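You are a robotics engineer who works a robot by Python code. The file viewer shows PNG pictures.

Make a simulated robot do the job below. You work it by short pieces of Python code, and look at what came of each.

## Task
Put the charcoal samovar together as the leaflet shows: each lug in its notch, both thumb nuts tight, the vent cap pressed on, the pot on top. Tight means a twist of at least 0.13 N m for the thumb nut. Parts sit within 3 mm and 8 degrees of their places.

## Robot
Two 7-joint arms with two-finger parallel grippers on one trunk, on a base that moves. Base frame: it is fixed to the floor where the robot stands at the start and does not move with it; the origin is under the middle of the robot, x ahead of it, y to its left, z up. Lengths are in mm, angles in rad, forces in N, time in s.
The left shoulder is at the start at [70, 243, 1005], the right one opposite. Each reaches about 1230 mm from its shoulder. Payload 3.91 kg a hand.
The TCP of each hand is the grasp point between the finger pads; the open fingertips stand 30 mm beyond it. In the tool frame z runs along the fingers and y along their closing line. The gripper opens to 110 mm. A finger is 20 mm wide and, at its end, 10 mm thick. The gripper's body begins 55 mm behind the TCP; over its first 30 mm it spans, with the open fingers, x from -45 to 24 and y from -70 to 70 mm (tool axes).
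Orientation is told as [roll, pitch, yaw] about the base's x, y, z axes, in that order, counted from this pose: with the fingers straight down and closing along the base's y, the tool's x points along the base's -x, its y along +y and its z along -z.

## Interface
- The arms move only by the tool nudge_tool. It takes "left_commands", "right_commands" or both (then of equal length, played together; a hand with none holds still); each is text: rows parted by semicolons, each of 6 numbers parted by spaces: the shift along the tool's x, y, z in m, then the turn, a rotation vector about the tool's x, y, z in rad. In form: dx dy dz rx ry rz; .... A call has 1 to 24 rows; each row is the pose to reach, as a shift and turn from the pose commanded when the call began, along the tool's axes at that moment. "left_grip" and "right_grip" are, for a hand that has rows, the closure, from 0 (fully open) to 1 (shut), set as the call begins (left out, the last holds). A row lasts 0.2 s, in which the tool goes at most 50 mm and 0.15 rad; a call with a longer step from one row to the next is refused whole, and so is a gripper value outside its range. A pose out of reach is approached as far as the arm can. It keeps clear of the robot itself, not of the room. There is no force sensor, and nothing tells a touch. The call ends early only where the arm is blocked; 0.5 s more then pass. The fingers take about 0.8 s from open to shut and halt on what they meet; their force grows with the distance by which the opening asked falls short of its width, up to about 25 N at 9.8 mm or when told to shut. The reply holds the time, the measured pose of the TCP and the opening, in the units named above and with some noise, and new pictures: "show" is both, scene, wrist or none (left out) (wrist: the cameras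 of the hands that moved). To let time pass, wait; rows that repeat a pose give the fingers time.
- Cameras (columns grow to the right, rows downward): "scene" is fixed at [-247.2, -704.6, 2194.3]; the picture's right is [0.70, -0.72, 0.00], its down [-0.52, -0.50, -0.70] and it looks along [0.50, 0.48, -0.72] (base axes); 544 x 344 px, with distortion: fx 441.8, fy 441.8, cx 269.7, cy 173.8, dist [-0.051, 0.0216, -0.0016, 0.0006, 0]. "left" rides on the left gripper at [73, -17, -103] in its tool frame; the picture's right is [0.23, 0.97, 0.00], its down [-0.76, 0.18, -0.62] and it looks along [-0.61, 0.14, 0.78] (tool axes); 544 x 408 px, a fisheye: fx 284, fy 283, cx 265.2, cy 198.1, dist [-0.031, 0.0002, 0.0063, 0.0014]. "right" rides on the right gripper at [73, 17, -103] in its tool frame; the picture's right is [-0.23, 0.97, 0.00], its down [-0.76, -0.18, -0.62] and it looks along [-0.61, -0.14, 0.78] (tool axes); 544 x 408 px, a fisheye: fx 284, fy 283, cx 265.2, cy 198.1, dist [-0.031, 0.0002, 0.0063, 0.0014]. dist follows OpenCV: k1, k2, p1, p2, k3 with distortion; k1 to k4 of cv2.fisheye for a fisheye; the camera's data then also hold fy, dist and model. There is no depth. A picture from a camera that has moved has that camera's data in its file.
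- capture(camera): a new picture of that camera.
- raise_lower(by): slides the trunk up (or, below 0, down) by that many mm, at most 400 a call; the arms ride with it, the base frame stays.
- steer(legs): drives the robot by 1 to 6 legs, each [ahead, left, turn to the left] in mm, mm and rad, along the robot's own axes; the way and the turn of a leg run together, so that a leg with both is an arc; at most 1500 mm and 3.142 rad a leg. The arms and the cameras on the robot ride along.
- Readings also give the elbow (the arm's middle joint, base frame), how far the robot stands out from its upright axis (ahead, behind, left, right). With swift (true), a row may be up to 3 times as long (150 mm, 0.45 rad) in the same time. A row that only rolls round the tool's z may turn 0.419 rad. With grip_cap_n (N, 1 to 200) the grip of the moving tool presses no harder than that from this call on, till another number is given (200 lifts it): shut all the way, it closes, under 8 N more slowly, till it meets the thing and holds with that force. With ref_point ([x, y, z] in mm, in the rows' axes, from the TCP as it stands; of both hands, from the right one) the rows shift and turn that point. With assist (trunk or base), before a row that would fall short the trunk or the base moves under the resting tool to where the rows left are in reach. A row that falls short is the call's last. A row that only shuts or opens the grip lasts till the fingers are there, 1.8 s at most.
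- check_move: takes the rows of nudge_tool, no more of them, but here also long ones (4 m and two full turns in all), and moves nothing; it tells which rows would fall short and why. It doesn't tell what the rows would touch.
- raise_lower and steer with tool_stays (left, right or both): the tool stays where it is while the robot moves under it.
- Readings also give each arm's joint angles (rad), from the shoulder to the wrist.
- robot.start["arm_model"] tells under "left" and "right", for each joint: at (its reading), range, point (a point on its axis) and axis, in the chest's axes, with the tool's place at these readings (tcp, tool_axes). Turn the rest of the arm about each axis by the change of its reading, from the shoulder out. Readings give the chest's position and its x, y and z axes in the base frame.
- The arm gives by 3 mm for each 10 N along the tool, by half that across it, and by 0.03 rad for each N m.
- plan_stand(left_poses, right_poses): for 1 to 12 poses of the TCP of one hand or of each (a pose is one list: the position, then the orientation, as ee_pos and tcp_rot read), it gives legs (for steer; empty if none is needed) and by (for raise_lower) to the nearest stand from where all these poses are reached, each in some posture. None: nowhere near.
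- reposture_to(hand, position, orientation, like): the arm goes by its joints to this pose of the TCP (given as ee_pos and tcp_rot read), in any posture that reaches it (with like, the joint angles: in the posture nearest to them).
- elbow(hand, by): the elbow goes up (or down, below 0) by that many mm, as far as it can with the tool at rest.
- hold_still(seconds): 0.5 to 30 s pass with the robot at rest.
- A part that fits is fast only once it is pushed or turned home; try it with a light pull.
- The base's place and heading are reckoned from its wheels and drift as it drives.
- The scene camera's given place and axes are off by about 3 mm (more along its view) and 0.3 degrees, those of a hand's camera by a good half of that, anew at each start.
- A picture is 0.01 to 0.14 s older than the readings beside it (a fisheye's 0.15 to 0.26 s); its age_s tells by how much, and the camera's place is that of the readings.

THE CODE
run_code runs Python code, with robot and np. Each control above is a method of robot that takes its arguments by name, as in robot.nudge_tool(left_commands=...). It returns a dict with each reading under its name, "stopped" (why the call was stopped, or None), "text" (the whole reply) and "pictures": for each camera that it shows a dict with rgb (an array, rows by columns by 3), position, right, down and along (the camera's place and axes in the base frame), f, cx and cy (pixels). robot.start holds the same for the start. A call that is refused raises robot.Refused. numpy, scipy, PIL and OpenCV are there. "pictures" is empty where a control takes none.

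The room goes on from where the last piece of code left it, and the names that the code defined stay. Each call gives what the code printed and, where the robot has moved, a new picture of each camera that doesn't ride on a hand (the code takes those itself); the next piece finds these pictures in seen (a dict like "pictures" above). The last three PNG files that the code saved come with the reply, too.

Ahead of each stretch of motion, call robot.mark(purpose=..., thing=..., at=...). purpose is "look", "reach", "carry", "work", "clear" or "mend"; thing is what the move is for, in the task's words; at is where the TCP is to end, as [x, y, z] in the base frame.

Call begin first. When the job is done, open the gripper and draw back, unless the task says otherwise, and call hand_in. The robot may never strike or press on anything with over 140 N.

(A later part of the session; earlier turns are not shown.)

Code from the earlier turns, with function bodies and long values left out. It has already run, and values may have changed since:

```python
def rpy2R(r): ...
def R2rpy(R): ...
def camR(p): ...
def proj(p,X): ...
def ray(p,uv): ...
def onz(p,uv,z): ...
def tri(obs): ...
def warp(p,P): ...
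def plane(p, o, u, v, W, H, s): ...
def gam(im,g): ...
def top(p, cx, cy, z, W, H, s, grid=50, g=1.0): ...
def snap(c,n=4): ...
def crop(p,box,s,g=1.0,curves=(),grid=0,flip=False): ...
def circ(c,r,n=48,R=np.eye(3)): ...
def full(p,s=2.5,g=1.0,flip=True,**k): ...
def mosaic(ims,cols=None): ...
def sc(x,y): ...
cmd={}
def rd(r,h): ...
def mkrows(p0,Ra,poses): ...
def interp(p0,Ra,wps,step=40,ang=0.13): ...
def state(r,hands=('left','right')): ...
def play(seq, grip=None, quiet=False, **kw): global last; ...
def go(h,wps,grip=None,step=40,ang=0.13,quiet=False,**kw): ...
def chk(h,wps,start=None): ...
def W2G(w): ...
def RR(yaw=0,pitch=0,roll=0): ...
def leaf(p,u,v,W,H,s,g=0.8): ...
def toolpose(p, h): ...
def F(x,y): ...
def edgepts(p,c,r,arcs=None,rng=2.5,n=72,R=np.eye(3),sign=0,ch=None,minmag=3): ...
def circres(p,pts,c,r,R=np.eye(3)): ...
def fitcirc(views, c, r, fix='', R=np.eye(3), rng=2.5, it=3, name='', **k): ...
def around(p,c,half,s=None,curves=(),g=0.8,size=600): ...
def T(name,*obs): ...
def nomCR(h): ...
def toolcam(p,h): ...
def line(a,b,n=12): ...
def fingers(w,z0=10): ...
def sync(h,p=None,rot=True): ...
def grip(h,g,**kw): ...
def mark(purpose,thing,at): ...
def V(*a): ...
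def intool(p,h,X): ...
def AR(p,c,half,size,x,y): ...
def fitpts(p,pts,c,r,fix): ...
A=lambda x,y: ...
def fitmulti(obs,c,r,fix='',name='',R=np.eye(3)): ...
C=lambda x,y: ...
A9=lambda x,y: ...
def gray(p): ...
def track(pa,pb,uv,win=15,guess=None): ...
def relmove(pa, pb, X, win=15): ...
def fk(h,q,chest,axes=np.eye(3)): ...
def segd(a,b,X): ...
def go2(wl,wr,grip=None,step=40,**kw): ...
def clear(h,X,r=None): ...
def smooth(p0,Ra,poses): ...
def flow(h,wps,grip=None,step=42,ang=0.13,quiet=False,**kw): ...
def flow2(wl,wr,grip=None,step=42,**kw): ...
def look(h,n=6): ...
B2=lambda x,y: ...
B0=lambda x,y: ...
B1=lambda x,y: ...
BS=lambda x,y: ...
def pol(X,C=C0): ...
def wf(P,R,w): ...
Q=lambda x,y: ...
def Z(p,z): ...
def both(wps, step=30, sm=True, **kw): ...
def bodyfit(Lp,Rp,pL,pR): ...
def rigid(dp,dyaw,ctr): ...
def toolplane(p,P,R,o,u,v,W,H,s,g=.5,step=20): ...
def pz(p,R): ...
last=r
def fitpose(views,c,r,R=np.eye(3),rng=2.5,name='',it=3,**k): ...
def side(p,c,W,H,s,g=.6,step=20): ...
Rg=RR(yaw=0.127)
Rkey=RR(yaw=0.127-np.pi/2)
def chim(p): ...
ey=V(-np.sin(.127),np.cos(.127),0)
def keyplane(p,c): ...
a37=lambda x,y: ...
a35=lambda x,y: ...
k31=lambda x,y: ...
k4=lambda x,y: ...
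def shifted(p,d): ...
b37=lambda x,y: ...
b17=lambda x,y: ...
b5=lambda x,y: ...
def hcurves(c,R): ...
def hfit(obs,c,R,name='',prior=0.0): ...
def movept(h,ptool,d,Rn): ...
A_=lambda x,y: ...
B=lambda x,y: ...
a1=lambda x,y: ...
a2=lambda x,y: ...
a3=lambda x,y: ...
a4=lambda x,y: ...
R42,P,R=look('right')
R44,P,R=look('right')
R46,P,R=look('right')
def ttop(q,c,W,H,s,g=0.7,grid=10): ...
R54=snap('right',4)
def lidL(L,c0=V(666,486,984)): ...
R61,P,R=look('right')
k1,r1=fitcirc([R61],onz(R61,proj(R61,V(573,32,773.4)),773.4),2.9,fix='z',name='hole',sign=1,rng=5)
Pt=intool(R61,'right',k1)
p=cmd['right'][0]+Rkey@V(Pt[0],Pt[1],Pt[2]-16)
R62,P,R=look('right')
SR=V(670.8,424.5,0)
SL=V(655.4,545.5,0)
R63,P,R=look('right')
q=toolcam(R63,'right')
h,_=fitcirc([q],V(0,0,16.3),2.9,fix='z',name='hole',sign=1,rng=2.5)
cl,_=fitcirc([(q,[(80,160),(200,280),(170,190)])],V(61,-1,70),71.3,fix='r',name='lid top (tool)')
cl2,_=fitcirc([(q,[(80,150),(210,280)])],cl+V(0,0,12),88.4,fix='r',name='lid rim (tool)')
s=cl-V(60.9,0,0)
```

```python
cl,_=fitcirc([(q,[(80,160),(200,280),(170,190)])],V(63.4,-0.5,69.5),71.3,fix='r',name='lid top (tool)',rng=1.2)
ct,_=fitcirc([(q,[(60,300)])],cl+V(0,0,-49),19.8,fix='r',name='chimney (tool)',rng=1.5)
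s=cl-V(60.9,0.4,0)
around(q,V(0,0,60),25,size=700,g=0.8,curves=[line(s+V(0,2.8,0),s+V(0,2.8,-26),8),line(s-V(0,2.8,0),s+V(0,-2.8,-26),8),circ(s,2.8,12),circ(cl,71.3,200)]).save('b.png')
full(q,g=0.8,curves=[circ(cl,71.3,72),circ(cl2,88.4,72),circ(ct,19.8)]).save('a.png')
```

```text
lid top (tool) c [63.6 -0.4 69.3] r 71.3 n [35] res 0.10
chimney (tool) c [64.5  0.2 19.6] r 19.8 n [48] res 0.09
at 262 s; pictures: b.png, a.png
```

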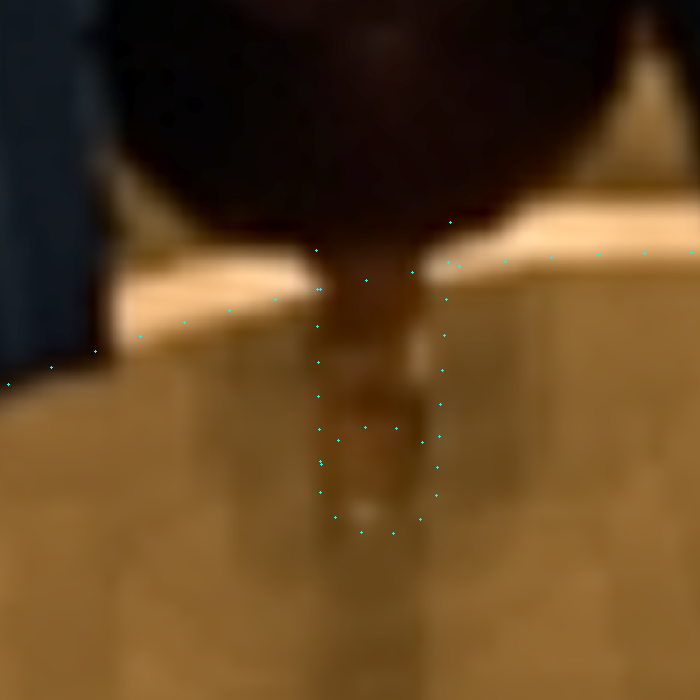

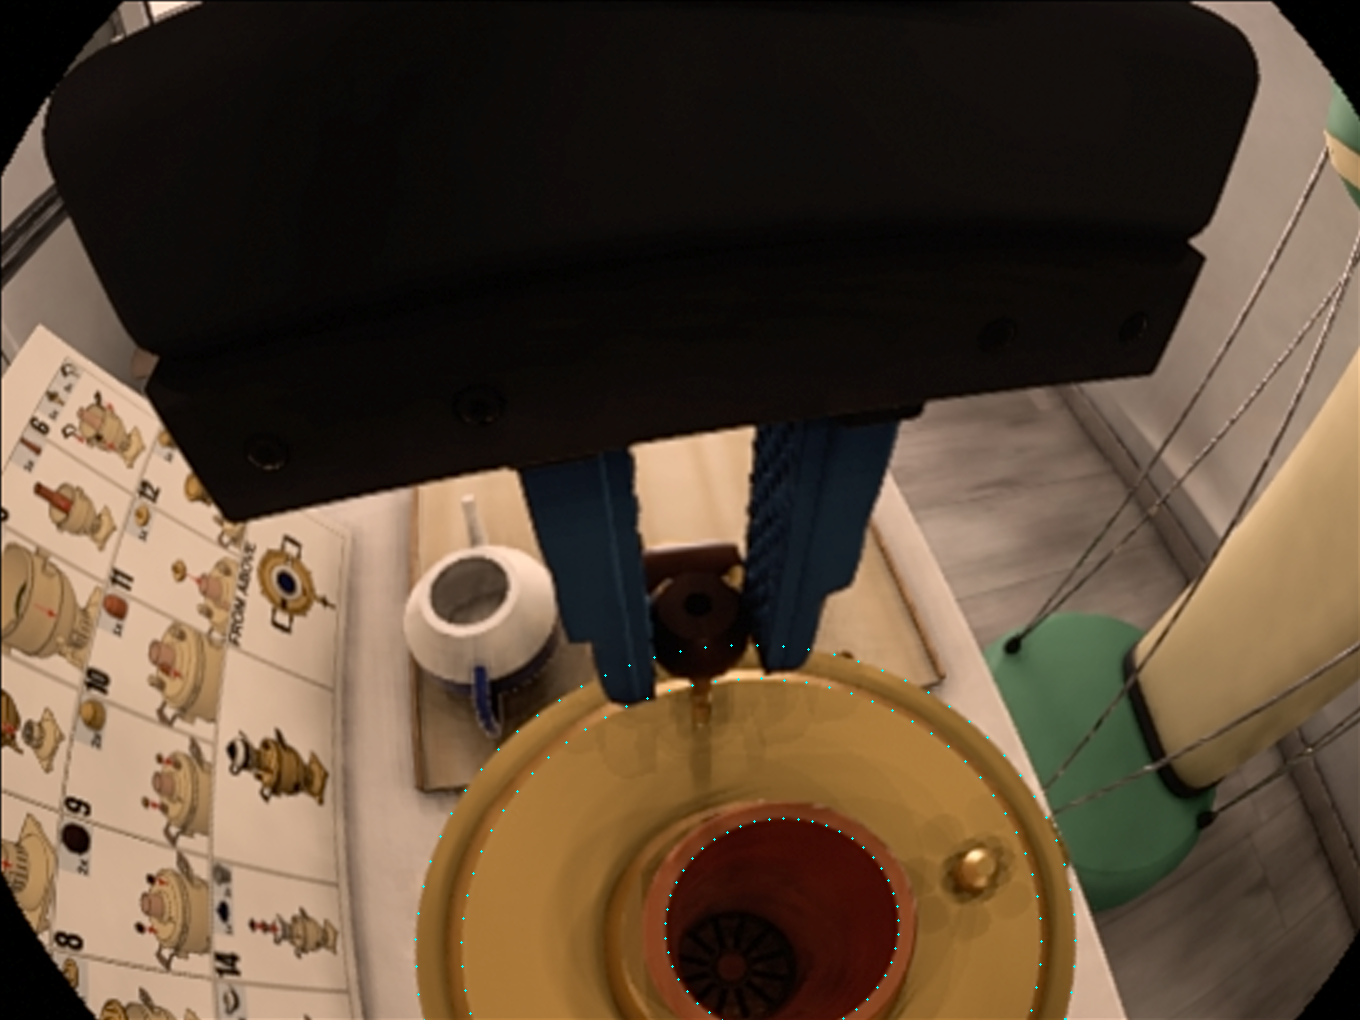

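```python
p=cmd['right'][0]+Rkey@V(3.1,0,0)
go('right',[(Z(p,1053),Rkey,4),(Z(p,1051),Rkey,2),(Z(p,1041),Rkey,2.5)])
d=rd(last,'right')[0][2]-1041
R64=snap('right',4); q=toolcam(R64,'right')
cl,_=fitcirc([(q,[(80,160),(200,280)])],V(60.4,-0.4,57.5),71.3,fix='r',name='lid top (tool)',rng=1.5)
around(q,V(0,0,35),45,size=750,g=0.7).save('a.png')
```

```text
right pos [ 670.   427.7 1040.3] rpy [ 0.003  0.    -1.443] w 21.0 | dev [-0.4  0.1 -0.7] [ 0.    -0.003  0.001] | q [ 1.61  0.18 -1.87  1.72 -1.58  1.28 -0.14] elb [ 611.  -54. 1381.]
t 263.6 chest [13.0, 249.4, 1367.4] stopped None
lid top (tool) c [60.   0.  57.3] r 71.3 n [26] res 0.10
at 264 s; pictures: scene, a.png
```

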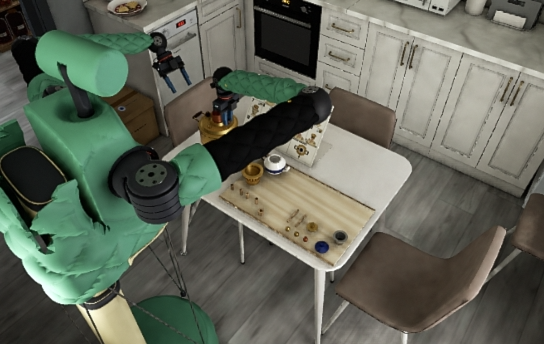

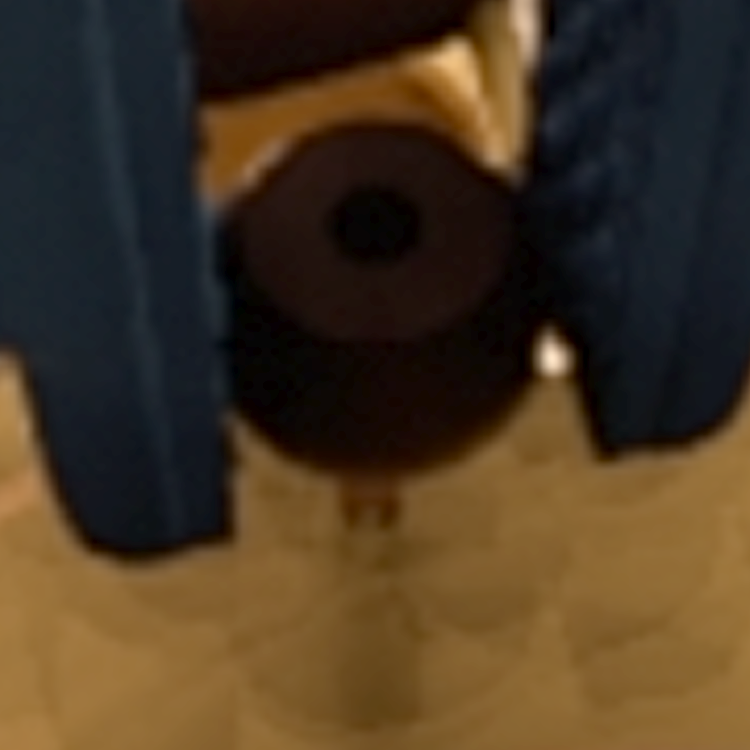

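```python
p=cmd['right'][0].copy()
go('right',[(Z(p,1024),Rkey,6),(Z(p,1019.5),Rkey,2.3)])
R65=snap('right',4); q=toolcam(R65,'right')
cl,_=fitcirc([(q,[(80,155),(205,280)])],V(60.2,0,35.5),71.3,fix='r',name='lid top (tool)',rng=1.5)
SR=Z(p,0)
assert rd(last,'right')[0][2]<1022.5
mark('clear','knob',Z(p,1060))
play({'right':[(Z(p,1018.8),Rkey)]*2},{'right':W2G(30)},quiet=True)
go('right',[(Z(p,1056),Rkey,20)],quiet=True)
R66=snap('right',4)
N1=V(579,-5,0)
mark('reach','thumb nut',Z(N1,788))
flow('right',[(V(660,380,1066),RR(-1.3),46,0.15),(V(610,170,985),RR(-0.6),46,0.15),(V(581,10,875),RR(0.05),44,0.15),(Z(N1,826),Rg,26)])
robot.hold_still(seconds=0.5)
R67,P,R=look('right')
full(R67,g=0.8).save('a.png')
mosaic([around(R66,Z(SR,1000),45,size=750,g=0.7),around(R67,Z(N1,765),22,size=750,g=0.9)]).save('b.png')
```

```text
right pos [ 669.2  427.  1021.7] rpy [ 0.003  0.    -1.443] w 21.0 | dev [-1.2 -0.6  2.2] [ 0.    -0.003  0.001] | q [ 1.59  0.17 -1.88  1.71 -1.6   1.26 -0.15] elb [ 608.  -55. 1370.]
t 264.9 chest [12.0, 248.5, 1365.9] stopped None
lid top (tool) c [60.1 -0.2 36. ] r 71.3 n [27] res 0.20
right pos [578.6  -5.1 823.6] rpy [-0.001  0.003  0.125] w 30.1 | dev [-0.4 -0.1 -2.4] [-0.001  0.003 -0.002] | q [ 1.44  0.89 -2.16  2.04 -2.02  1.01 -1.96] elb [ 429. -399. 1297.]
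t 270.4 chest [10.4, 244.4, 1367.9] stopped None
at 271 s; pictures: scene, a.png, b.png
```

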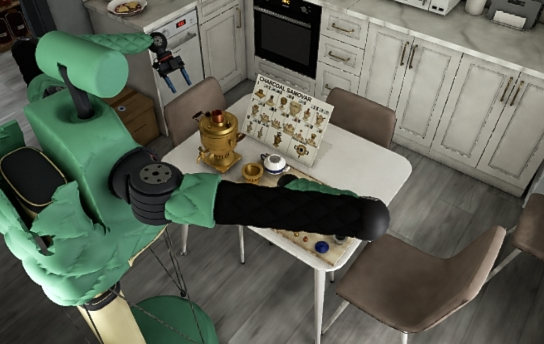

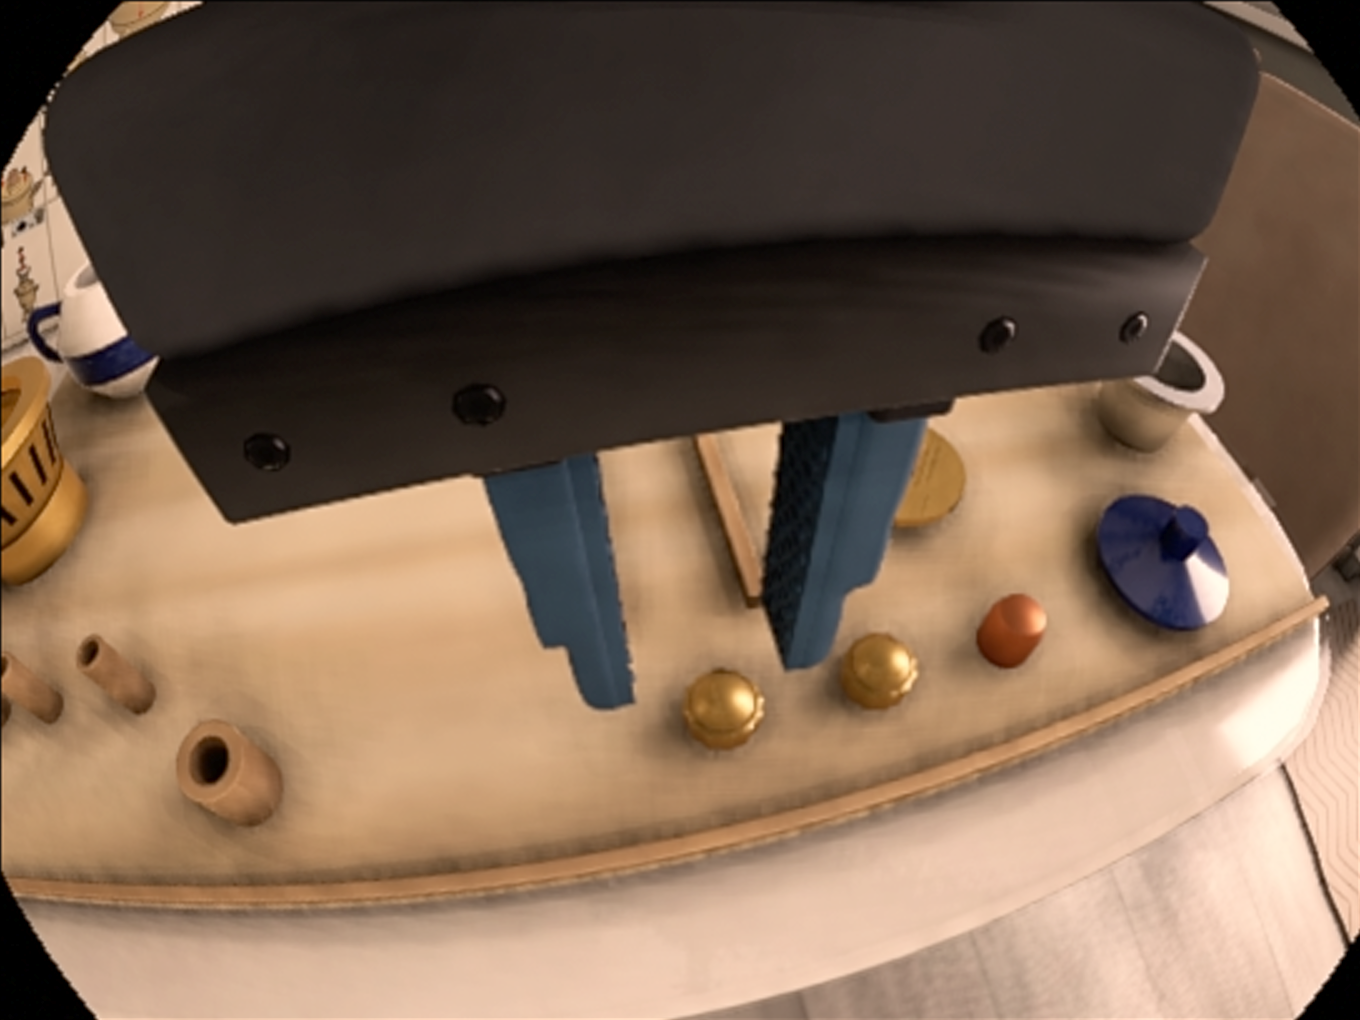

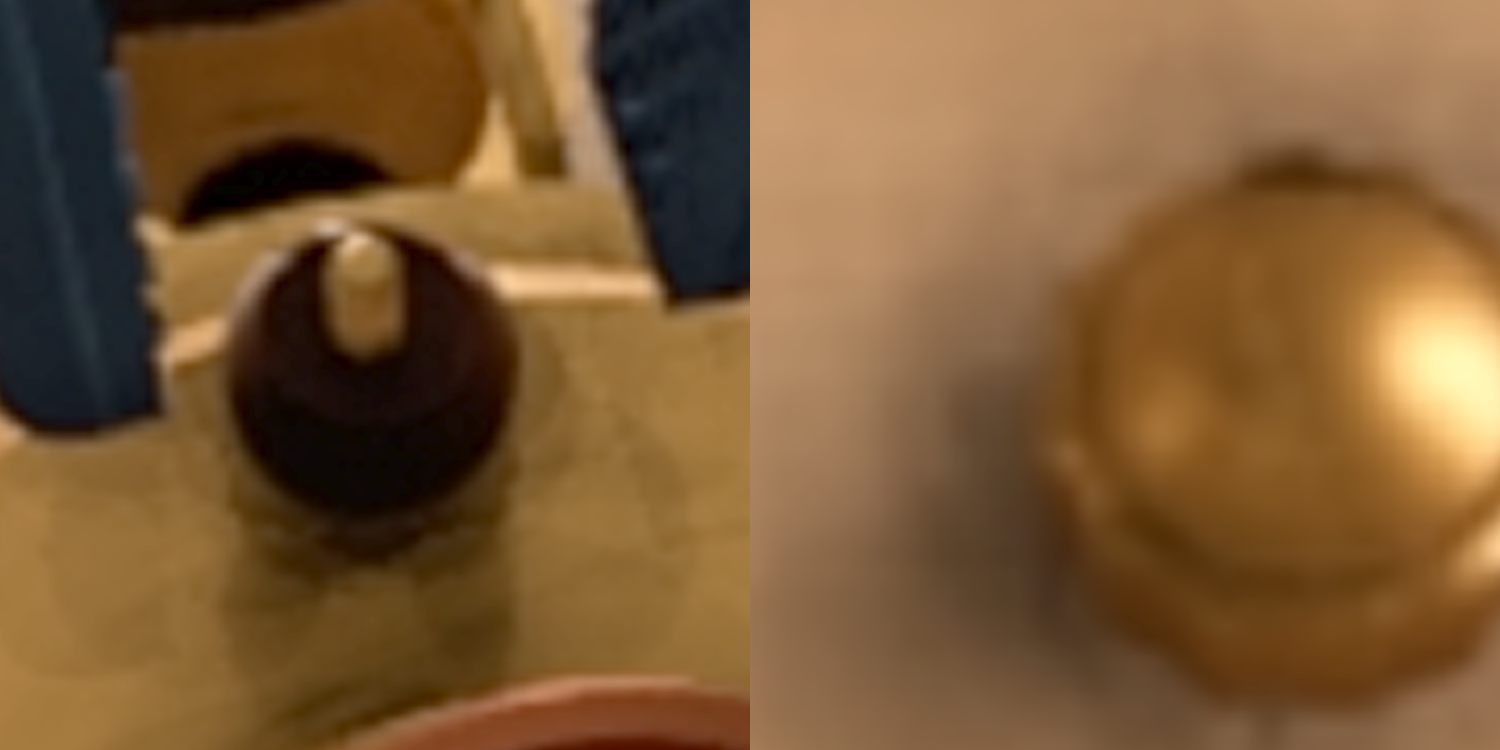

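```python
c=V(577,-10,762)
ims=[top(R67,c[0],c[1],z,30,30,20,grid=5,g=0.9) for z in (755.5,763)]+[top(R61,c[0]+2,c[1]+2,z,30,30,20,grid=5,g=0.9) for z in (755.5,763)]
mosaic(ims,2).save('a.png')
ims=[side(p,V(578,-8,763),30,30,20,g=0.9,step=5) for p in (R42,R44,R54,R62)]
mosaic(ims,2).save('b.png')
print(P)
```

```text
[580.50093005  -5.761272   824.98372554]
at 271 s; pictures: a.png, b.png
```

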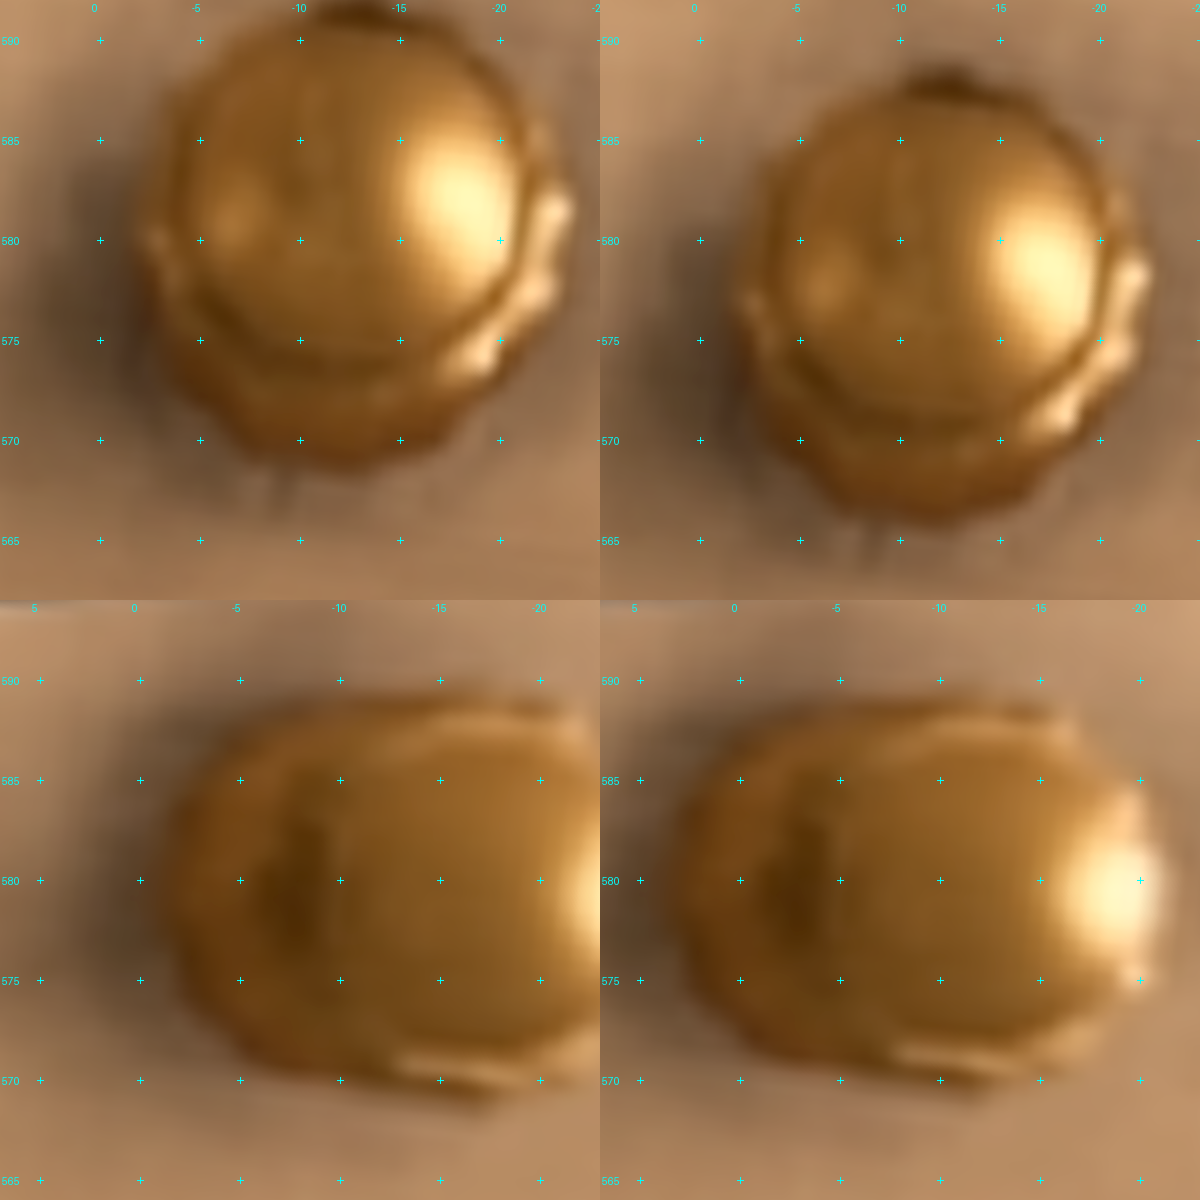

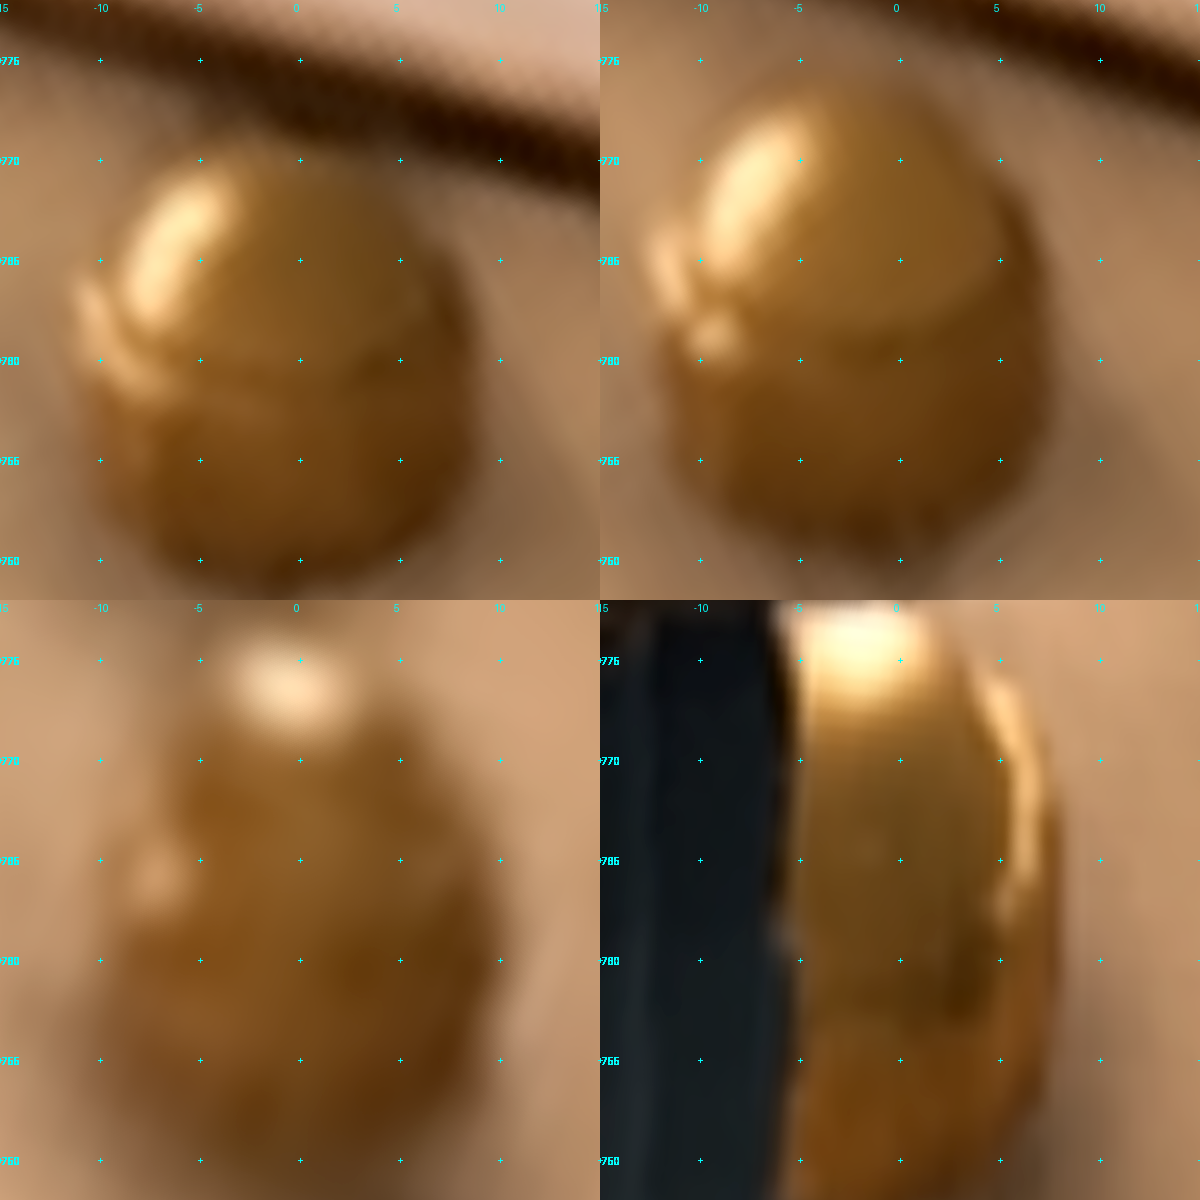

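```python
Pt=intool(R67,'right',V(578.2,-12.1,755.5)); print(Pt)
p=Z(cmd['right'][0]+Rg@V(Pt[0],Pt[1],0),786.7)
mark('reach','thumb nut',p)
go('right',[(p+V(0,0,22),Rg,18),(p+V(0,0,4),Rg,9),(p,Rg,4)],grip=W2G(28))
robot.hold_still(seconds=0.5)
R68,P,R=look('right'); q=toolcam(R68,'right')
mosaic([ttop(q,V(0,0,z),36,36,20,grid=5,g=0.8) for z in (30.7,23)]).save('a.png')
around(q,V(0,0,25),45,size=800,g=0.7).save('b.png')
```

```text
[ 2.77922213 -6.11114046 69.48663004]
right pos [577.7 -12.4 787.4] rpy [ 0.002 -0.001  0.125] w 28.5 | dev [ 0.7 -1.   0.7] [ 0.002 -0.001 -0.002] | q [ 1.38  0.88 -2.16  1.99 -2.06  0.96 -1.96] elb [ 433. -393. 1277.]
t 272.2 chest [10.3, 244.4, 1367.9] stopped None
at 273 s; pictures: scene, a.png, b.png
```

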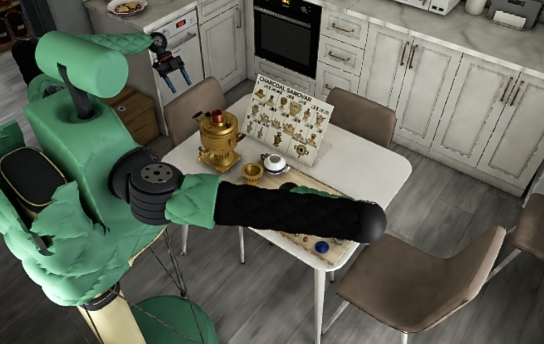

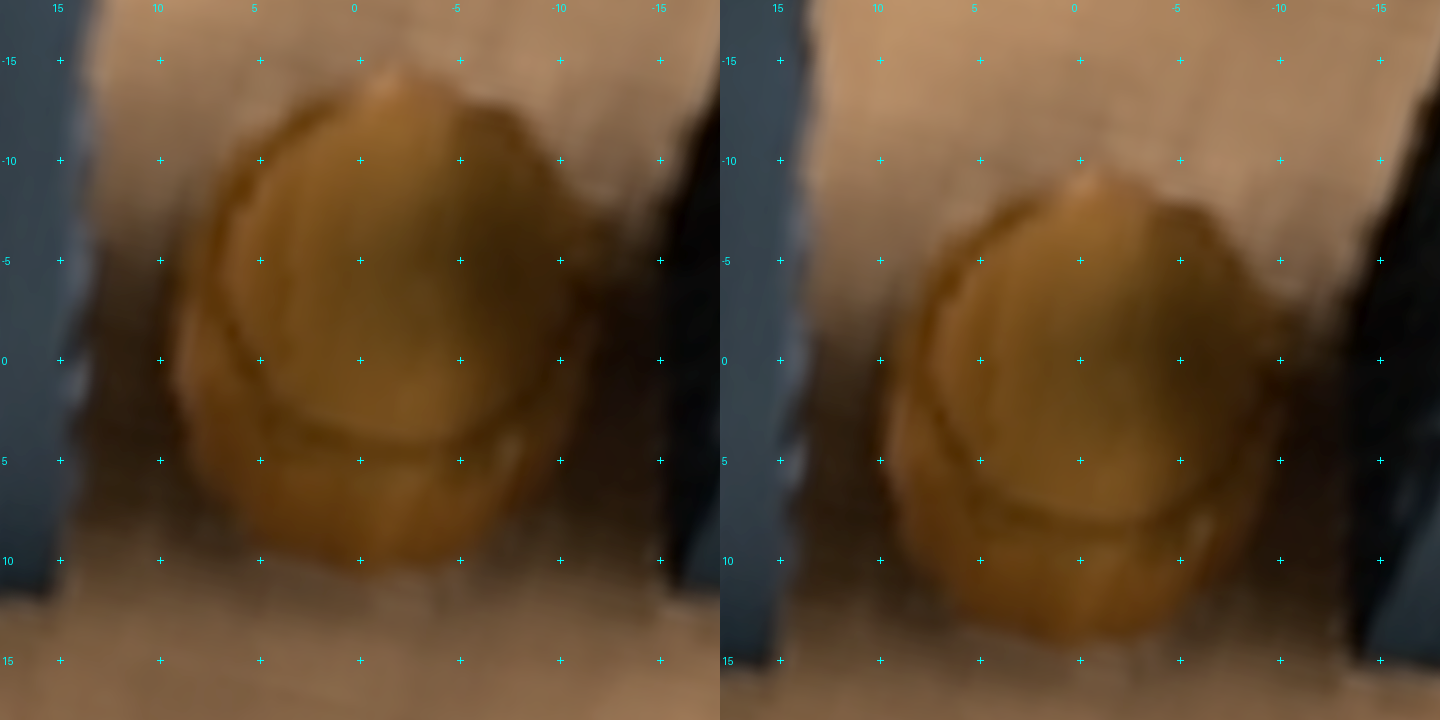

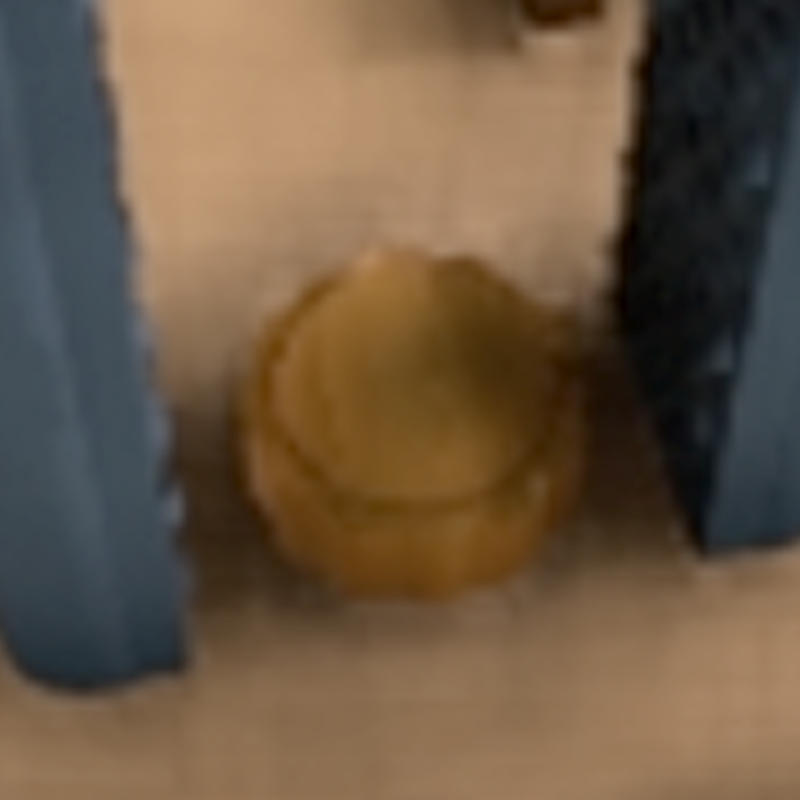

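```python
q=toolcam(R46,'right')
ims=[around(q,V(0,s*50.65,30),24,size=720,g=0.7,curves=[line(V(-10,s*50.65,30),V(10,s*50.65,30),5),line(V(10,s*50.65,30),V(10,s*50.65,0),7),line(V(-10,s*50.65,30),V(-10,s*50.65,0),7)]) for s in (1,-1)]
mosaic(ims).save('a.png')
```

```text
at 273 s; pictures: a.png
```

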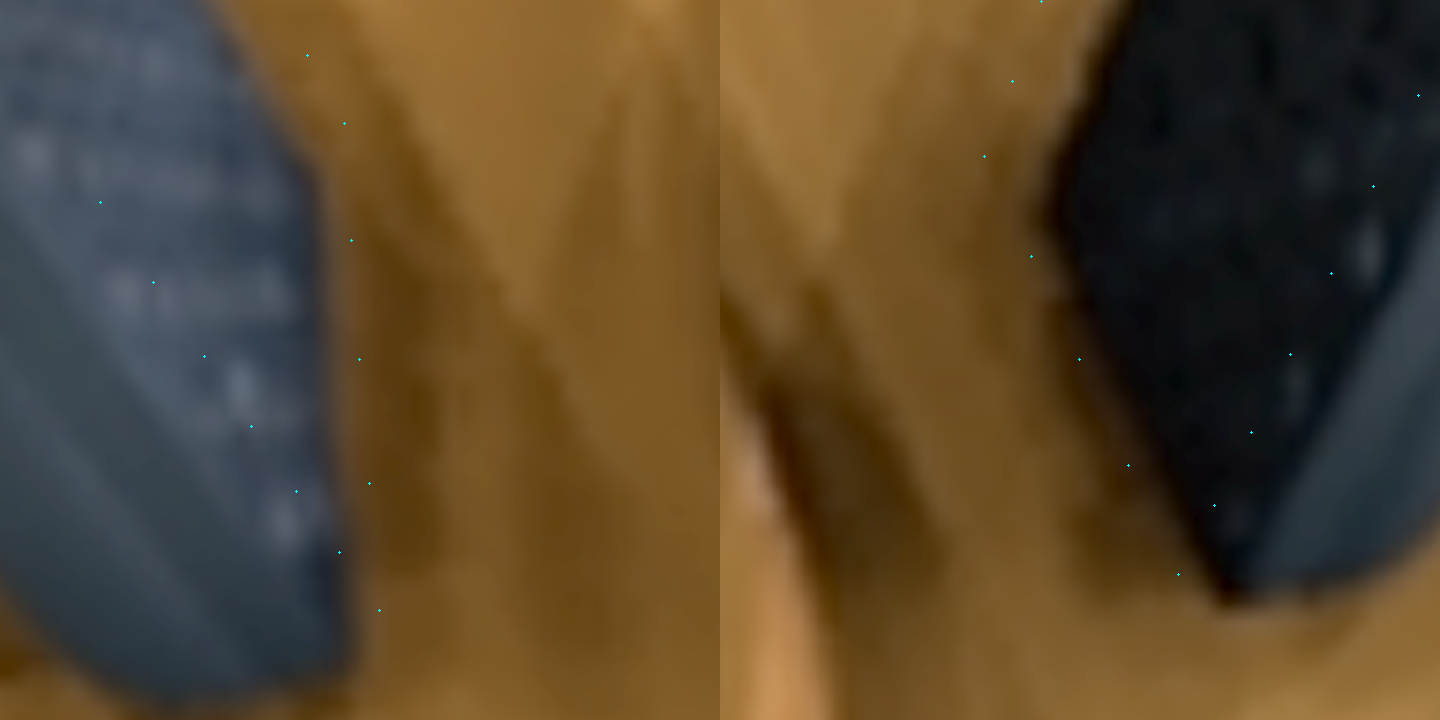

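```python
p=cmd['right'][0]+Rg@V(-0.8,-0.6,0)
play({'right':[(p,Rg)]*5},{'right':1},grip_cap_n=20)
R69,P,R=look('right'); q=toolcam(R69,'right')
mosaic([ttop(q,V(0,0,z),36,36,20,grid=5,g=0.7) for z in (30.7,23)]).save('a.png')
```

```text
right pos [578.1 -11.3 787.6] rpy [-0.001  0.003  0.125] w 18.9 | dev [0.2 0.6 0.9] [-0.001  0.003 -0.002] | q [ 1.38  0.87 -2.16  1.98 -2.05  0.97 -1.96] elb [ 431. -389. 1278.]
t 274.3 chest [10.3, 245.1, 1368.9] stopped None
at 274 s; pictures: scene, a.png
```

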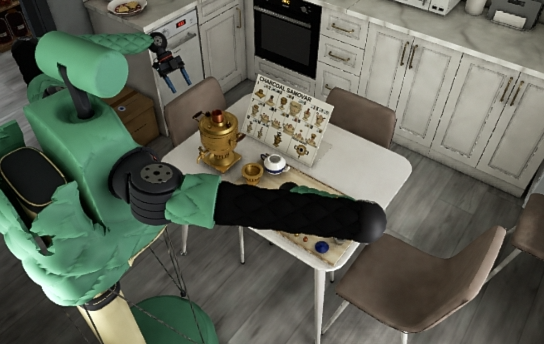

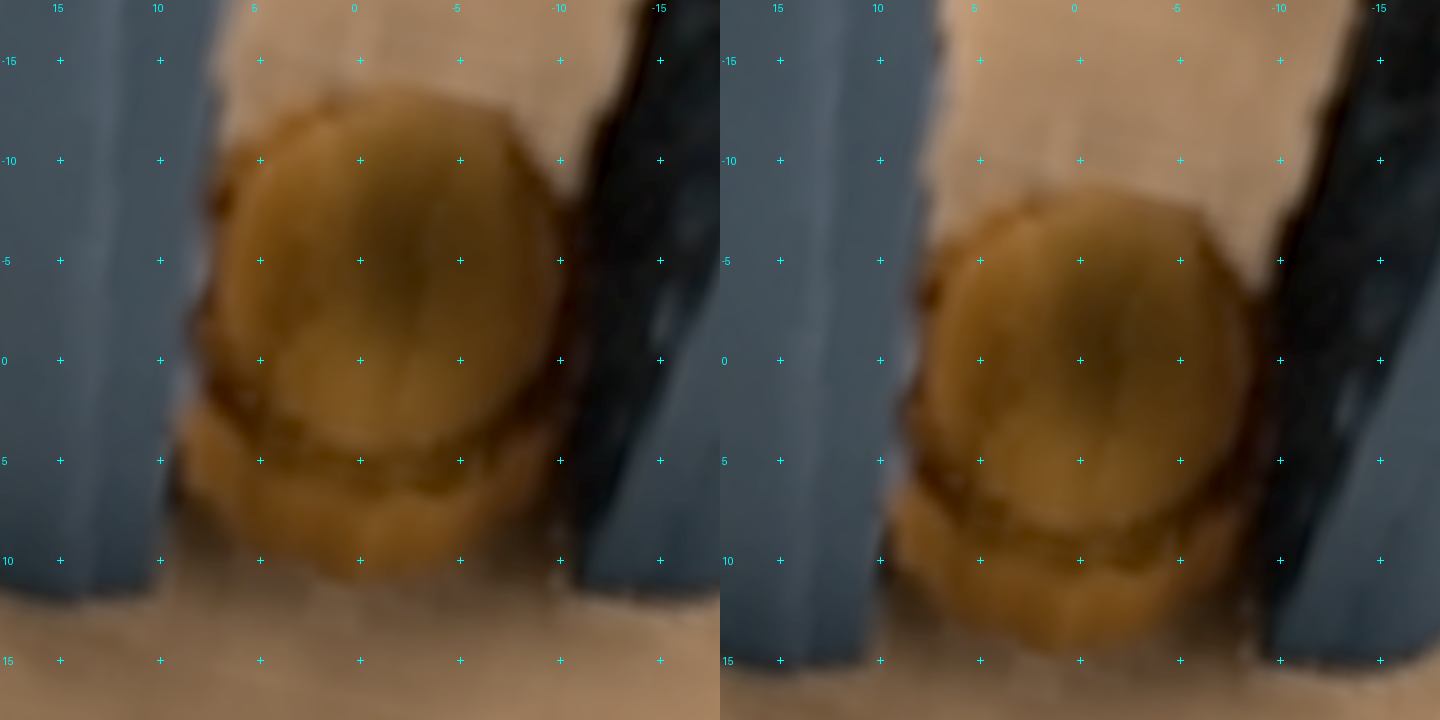

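```python
Rn0=RR(1.3)
p=cmd['right'][0].copy()
mark('carry','thumb nut',Z(SL,1042))
wps=[(Z(p,800),Rg,14),(V(580,-5,865),RR(0.25),34),(V(605,180,1000),RR(0.7),46),(V(645,400,1083),RR(1.15),46),(V(654,525,1083),Rn0,42),(Z(SL,1068),Rn0,20),(Z(SL,1051),Rn0,10)]
r=chk('right',[(w[0],w[1]) for w in wps])
if 'every row is in reach' in r['text']:
    flow('right',wps)
    robot.hold_still(seconds=0.5)
    R70,P,R=look('right'); L70,PL,RL=look('left')
    q=toolcam(R70,'right')
    full(R70,g=0.8).save('a.png')
    mosaic([around(q,V(0,0,40),40,size=750,g=0.7),around(L70,Z(SL,1012),36,size=750,g=0.7)]).save('b.png')
```

```text
every row is in reach
right pos [ 655.7  545.  1050.6] rpy [-3.0e-03 -1.0e-03  1.3e+00] w 18.9 | dev [ 0.3 -0.5 -0.4] [ 0.    -0.003 -0.   ] | q [ 1.61 -0.03 -1.85  1.55 -1.53  1.29 -2.86] elb [ 614.   59. 1385.]
t 279.4 chest [12.7, 251.4, 1370.3] stopped None
at 280 s; pictures: scene, a.png, b.png
```

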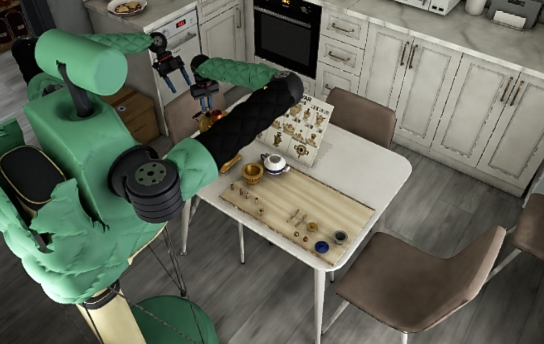

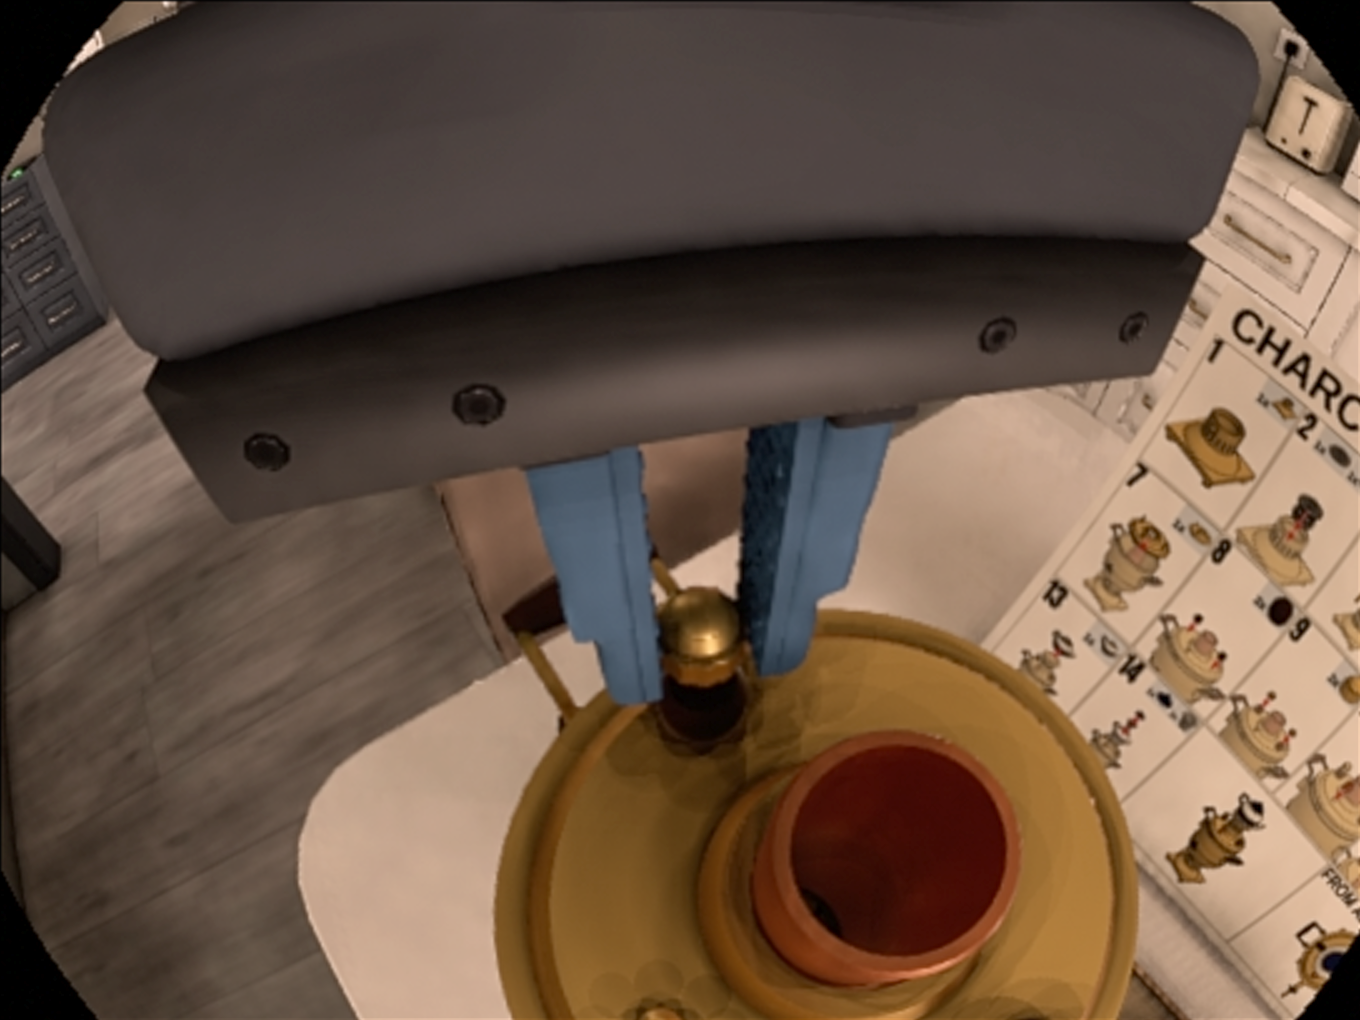

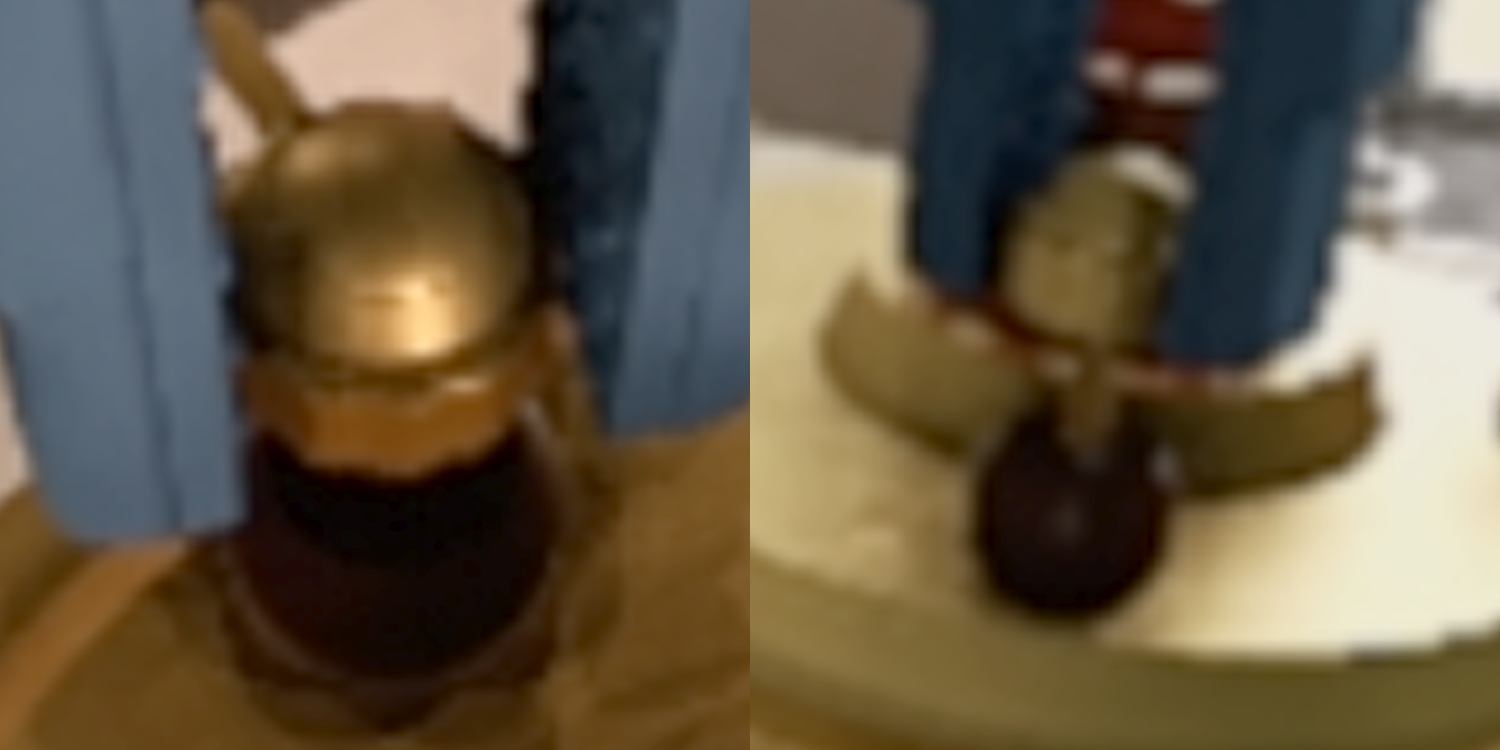

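```python
def lidR(pic,cw=V(662.8,485,983.7),arcs=None,rng=3):
    P,R=toolpose(pic,'right'); q=toolcam(pic,'right'); c0=(cw-P)@R
    ct,_=fitcirc([q],c0+V(0,0,-49.5),19.8,fix='r',name='chimney (tool)',rng=5)
    c2,_=fitcirc([(q,arcs)],ct+V(0,0,61.7),88.4,fix='r',name='lid rim (tool)',rng=2.5)
    c1,_=fitcirc([(q,arcs)],c2+V(0,0,-12.2),71.3,fix='r',name='lid top (tool)',rng=1.3)
    return c1,c2,ct
c1,c2,ct=lidR(R70,arcs=[(60,140),(175,300)])
eyt=cmd['right'][1].T@ey
st=c1+60.9*eyt; print('stud base (tool)',st)
mosaic([ttop(q,V(0,0,z),36,44,18,grid=5,g=0.7) for z in (30.7,23,st[2]-18)]).save('a.png')
cL=lidL(L70,V(665,483,984))
cRw=P+R@c1
L70s=dict(L70); L70s['position']=L70['position']+(cRw-cL)
nw=P+R@V(1.1,-0.1,30.7); sw=P+R@st
cur=[line(sw+V(0,0,18),sw+V(0,0,28),3),circ(sw+V(0,0,18),7.9,16),circ(nw,9.7,24),circ(nw+V(0,0,8),9.7,24)]
around(L70s,Z(SL,1012),30,size=900,g=0.7,curves=cur).save('b.png')
```

```text
chimney (tool) c [ 57.3 -22.9  16.8] r 19.8 n [72] res 0.09
lid rim (tool) c [ 58.  -24.2  78.7] r 88.4 n [33] res 0.12
lid top (tool) c [ 58.2 -24.1  66.3] r 71.3 n [35] res 0.19
stud base (tool) [ 2.02356421 -0.53162765 66.34310336]
lid top L c [666.2 480.7 983.5] r 71.3 n [39] res 0.12
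at 280 s; pictures: a.png, b.png
```

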